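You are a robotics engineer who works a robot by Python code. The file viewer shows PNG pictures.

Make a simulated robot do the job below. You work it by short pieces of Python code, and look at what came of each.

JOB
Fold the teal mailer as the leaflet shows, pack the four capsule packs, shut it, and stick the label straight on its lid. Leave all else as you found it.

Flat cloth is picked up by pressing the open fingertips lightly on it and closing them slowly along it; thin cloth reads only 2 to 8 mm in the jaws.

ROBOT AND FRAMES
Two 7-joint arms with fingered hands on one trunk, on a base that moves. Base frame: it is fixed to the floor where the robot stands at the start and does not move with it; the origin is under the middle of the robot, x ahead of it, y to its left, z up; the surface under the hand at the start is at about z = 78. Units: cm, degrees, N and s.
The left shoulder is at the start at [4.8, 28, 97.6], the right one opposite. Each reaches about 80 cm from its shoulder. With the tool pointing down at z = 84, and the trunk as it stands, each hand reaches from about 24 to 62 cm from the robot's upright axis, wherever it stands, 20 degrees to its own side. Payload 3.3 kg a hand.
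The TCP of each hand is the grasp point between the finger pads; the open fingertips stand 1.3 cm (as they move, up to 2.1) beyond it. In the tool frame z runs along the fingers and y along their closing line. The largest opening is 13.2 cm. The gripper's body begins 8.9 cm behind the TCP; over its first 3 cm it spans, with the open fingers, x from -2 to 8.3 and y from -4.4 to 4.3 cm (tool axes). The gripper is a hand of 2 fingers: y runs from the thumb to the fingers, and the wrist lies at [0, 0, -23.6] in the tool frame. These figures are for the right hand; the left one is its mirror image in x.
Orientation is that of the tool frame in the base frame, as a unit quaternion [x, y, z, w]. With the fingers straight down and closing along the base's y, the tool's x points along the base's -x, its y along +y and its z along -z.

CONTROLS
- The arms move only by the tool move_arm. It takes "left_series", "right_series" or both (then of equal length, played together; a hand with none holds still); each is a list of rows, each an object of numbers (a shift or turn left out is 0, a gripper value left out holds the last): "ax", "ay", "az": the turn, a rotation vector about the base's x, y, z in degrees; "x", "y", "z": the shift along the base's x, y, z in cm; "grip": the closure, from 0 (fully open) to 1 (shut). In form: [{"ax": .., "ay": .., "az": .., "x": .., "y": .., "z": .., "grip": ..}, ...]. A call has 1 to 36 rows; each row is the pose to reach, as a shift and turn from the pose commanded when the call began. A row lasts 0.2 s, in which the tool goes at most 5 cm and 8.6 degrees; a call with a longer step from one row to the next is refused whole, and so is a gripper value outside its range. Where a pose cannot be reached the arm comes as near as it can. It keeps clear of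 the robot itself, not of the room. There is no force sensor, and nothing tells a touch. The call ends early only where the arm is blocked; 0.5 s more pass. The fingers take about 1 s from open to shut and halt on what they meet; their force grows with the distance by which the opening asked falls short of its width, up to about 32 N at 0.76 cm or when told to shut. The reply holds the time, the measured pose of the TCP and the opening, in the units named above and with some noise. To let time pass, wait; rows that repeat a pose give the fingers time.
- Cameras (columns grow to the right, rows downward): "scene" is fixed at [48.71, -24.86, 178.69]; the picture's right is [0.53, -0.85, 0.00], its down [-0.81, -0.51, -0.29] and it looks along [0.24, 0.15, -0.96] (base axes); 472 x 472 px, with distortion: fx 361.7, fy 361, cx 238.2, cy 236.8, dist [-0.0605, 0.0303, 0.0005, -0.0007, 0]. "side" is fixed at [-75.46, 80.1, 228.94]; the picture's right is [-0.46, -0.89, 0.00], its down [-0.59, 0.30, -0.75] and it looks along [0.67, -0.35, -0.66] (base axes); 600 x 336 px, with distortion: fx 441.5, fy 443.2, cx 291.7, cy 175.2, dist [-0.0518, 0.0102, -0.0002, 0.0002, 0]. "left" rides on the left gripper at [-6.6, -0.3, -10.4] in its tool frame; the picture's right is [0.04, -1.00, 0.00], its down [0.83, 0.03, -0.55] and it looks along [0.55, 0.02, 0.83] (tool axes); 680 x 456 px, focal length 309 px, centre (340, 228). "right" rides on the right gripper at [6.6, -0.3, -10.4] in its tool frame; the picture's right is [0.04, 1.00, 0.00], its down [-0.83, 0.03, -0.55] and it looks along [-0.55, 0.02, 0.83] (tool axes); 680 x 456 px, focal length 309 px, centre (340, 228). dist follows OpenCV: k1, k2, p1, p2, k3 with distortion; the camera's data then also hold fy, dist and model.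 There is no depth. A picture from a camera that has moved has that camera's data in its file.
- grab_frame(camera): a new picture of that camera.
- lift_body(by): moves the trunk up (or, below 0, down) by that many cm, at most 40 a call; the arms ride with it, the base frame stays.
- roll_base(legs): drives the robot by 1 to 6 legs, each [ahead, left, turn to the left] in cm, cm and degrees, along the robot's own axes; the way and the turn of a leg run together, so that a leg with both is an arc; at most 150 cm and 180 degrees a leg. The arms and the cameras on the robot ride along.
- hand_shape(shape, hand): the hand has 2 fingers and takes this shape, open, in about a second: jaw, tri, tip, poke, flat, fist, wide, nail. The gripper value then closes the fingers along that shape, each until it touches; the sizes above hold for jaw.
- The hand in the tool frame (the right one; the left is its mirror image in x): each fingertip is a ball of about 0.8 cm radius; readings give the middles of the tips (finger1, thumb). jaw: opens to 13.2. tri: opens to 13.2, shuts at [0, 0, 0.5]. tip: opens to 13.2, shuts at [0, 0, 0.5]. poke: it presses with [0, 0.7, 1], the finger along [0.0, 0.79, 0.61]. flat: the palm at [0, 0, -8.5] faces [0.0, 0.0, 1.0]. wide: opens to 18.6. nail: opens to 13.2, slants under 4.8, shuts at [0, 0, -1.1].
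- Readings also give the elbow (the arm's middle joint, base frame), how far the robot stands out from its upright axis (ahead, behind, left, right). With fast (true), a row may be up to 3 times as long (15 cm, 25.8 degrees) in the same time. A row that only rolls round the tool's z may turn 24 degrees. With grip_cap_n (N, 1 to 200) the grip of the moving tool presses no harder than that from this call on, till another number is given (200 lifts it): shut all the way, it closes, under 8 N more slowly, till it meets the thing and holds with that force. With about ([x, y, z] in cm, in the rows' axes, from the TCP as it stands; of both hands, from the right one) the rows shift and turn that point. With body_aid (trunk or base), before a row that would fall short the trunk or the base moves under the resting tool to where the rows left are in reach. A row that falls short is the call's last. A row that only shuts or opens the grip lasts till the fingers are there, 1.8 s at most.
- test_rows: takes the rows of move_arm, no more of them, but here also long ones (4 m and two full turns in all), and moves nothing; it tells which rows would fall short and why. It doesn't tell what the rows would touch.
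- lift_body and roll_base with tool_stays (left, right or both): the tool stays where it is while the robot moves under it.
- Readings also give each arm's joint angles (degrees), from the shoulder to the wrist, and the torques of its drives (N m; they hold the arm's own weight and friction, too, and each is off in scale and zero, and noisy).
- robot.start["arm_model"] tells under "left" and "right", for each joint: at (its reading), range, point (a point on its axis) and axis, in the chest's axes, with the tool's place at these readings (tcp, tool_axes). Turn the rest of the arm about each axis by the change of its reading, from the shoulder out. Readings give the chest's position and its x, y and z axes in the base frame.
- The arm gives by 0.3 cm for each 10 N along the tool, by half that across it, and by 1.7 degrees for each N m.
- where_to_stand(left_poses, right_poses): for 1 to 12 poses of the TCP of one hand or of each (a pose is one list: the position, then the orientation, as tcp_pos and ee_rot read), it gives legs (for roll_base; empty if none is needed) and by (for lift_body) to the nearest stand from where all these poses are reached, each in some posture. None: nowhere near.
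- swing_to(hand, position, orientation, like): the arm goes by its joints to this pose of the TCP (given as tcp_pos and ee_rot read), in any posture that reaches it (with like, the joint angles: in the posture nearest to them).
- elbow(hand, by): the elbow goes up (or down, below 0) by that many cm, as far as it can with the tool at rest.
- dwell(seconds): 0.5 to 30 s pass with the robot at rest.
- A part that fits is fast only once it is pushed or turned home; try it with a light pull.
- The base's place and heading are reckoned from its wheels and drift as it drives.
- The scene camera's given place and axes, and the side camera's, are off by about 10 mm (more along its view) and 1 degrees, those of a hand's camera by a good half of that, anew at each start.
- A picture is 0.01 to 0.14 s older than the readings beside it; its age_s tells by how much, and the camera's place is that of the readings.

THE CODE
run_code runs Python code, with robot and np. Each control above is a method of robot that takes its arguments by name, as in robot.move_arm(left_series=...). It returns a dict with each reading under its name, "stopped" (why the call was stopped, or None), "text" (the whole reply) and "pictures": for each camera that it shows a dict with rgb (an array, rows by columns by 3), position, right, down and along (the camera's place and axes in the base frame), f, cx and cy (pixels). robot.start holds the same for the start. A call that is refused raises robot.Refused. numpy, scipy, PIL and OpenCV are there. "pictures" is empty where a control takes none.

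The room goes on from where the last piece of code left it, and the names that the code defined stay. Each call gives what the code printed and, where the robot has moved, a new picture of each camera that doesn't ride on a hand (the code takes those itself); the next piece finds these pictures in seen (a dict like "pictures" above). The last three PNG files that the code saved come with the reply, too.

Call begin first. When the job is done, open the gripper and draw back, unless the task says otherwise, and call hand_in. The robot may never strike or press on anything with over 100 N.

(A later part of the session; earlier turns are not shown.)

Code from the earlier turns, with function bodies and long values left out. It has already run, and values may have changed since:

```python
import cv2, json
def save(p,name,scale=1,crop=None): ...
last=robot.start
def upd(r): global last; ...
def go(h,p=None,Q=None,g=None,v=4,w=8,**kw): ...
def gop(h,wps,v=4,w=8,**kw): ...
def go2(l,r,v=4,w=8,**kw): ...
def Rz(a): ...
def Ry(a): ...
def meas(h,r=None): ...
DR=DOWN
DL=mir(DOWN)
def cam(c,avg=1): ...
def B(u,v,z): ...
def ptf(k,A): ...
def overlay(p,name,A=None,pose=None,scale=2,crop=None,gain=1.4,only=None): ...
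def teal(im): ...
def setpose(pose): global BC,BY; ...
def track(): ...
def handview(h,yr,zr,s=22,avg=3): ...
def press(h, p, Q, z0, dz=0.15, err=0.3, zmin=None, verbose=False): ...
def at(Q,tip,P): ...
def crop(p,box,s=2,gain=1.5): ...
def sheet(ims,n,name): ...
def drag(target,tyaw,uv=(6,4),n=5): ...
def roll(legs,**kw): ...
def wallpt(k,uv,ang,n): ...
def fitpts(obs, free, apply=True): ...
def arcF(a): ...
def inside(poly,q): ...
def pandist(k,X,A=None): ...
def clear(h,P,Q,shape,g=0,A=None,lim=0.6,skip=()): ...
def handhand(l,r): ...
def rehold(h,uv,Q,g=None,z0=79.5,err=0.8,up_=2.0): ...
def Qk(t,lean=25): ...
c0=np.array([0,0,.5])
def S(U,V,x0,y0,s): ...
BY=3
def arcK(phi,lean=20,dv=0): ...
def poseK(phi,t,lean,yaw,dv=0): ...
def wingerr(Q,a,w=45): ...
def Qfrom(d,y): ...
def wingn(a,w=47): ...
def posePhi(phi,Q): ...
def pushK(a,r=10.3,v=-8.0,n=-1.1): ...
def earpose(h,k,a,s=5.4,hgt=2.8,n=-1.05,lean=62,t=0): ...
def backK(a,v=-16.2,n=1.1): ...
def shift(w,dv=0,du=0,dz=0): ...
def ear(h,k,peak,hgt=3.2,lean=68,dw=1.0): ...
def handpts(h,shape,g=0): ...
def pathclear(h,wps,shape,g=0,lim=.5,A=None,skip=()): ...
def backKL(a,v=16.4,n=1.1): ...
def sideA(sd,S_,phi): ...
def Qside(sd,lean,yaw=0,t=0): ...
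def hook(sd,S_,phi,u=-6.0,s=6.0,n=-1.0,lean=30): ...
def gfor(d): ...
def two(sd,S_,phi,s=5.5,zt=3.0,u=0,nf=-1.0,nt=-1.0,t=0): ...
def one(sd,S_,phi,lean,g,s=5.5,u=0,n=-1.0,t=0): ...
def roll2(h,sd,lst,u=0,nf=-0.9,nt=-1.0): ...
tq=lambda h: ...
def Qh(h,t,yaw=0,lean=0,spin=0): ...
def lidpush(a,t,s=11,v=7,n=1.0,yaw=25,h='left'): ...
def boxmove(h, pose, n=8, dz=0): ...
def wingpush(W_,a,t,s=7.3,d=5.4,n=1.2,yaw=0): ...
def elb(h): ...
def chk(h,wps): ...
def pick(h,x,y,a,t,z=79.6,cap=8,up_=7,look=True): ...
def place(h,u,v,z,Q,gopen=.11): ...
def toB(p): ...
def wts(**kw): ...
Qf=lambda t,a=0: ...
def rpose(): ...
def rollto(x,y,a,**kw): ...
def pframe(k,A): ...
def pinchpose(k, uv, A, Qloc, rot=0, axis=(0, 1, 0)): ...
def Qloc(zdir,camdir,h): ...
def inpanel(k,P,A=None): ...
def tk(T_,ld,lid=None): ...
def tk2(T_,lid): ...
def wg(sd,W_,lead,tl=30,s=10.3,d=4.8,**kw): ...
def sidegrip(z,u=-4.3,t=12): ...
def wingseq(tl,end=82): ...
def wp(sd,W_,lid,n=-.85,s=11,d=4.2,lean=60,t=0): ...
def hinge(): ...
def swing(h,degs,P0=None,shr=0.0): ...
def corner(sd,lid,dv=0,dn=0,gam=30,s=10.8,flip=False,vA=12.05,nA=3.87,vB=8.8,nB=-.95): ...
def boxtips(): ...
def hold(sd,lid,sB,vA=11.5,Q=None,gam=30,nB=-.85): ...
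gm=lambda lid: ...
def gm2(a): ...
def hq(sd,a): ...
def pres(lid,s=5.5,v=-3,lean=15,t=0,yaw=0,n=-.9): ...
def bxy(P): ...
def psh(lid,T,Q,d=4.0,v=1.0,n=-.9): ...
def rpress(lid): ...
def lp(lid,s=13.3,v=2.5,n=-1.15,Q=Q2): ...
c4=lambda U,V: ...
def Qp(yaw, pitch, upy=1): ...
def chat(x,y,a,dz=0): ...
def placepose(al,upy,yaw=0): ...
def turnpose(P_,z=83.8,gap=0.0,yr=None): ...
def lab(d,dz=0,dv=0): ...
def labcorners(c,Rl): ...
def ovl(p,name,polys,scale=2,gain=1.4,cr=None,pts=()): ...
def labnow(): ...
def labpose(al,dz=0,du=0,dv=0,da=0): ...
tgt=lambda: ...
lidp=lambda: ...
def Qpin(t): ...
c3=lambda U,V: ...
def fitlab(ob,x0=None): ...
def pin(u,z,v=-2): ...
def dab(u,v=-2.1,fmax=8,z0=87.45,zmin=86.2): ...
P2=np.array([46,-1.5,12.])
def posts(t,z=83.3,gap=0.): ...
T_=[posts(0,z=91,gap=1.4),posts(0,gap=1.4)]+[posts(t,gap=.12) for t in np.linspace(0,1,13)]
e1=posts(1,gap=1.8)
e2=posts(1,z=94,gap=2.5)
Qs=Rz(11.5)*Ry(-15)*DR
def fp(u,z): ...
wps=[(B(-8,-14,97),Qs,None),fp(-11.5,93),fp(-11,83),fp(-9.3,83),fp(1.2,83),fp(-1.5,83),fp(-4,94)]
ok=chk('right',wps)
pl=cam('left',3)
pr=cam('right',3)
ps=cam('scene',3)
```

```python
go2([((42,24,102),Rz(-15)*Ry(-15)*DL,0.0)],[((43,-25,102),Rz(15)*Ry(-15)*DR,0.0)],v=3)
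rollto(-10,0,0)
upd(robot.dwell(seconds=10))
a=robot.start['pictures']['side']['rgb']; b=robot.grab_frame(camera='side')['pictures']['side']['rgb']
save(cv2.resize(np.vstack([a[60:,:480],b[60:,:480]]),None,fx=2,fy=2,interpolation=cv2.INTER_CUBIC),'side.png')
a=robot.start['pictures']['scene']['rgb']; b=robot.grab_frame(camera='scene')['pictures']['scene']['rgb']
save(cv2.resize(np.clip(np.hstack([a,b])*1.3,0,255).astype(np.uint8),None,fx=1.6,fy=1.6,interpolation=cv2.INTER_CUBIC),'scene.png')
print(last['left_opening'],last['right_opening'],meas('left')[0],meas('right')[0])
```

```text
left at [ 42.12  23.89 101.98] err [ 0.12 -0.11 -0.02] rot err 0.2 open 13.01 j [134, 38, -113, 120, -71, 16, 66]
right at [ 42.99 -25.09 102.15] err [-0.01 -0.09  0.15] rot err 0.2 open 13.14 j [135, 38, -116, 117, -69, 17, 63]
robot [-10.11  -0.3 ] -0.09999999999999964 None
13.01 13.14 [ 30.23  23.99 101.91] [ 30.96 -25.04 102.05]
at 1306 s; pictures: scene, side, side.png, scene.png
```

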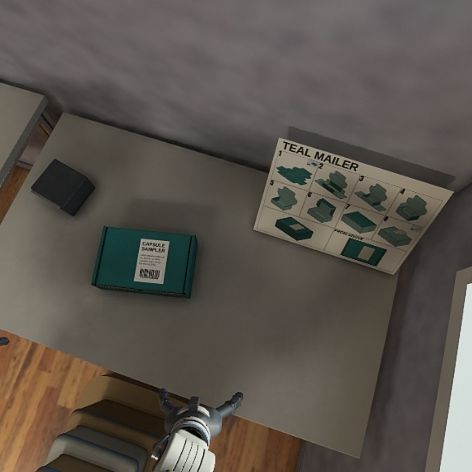

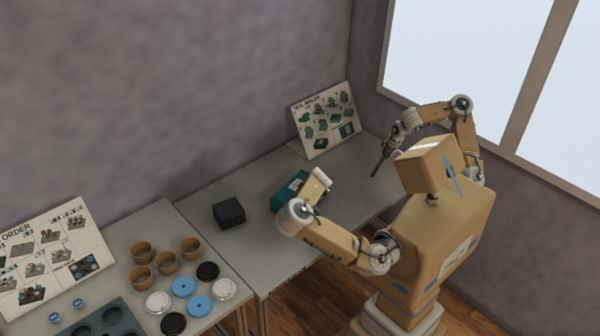

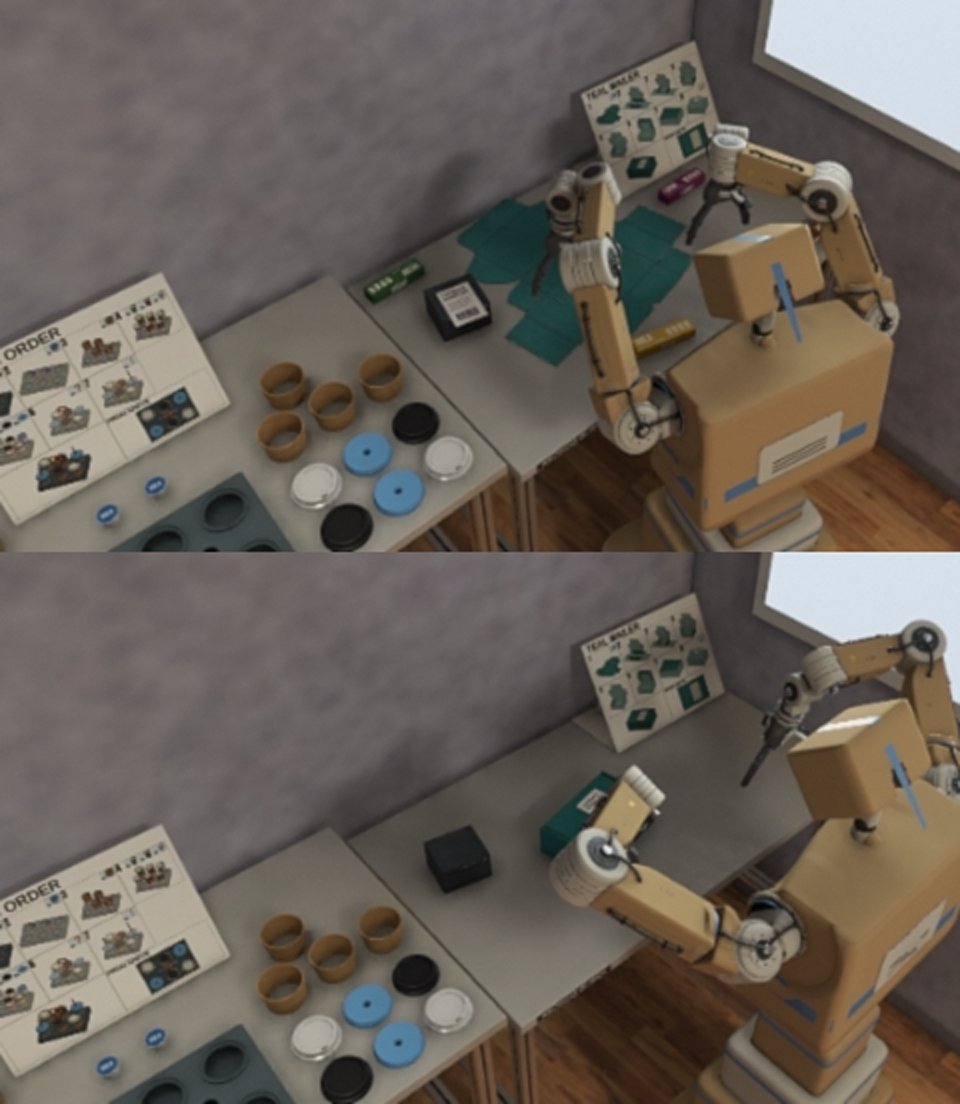

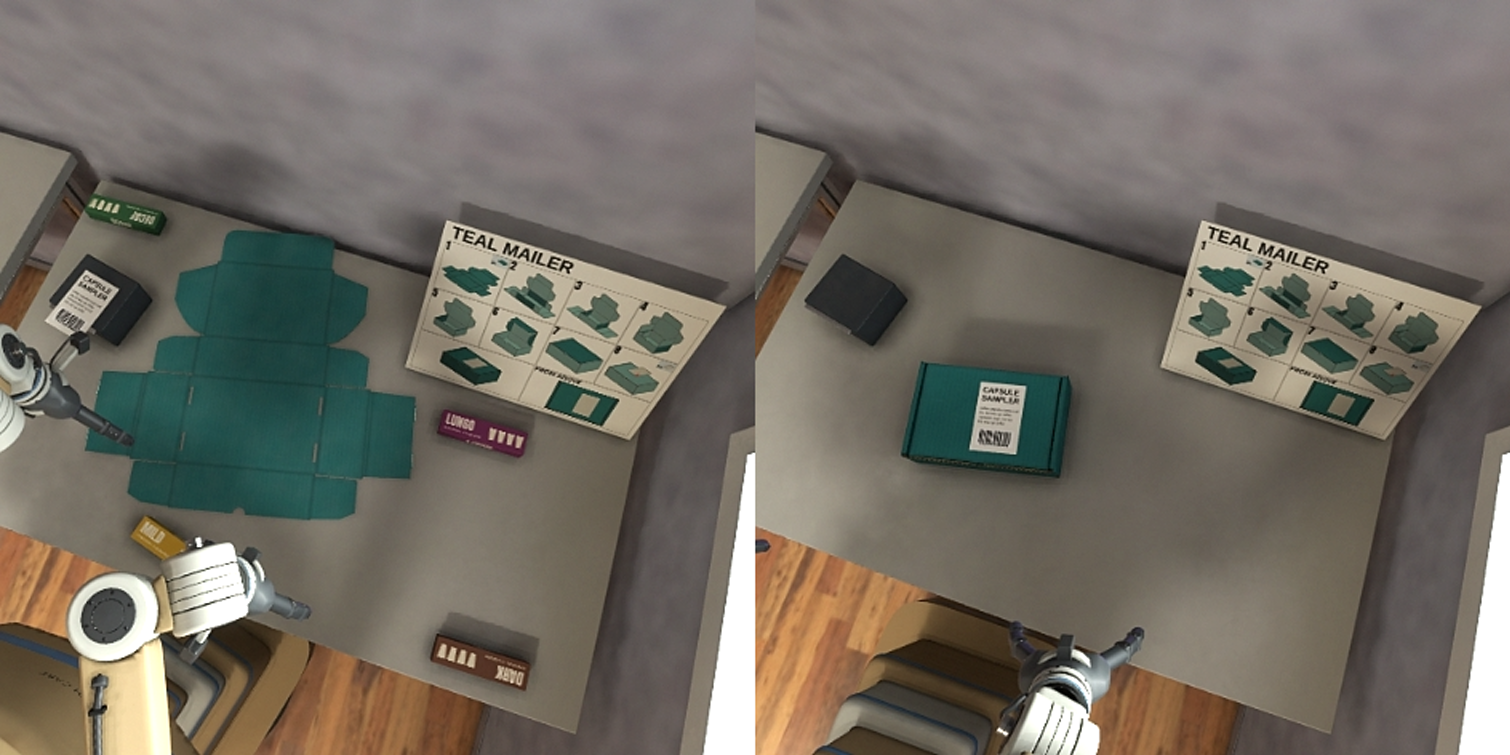

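Request:
hand_in()

```text
Handed in.
```

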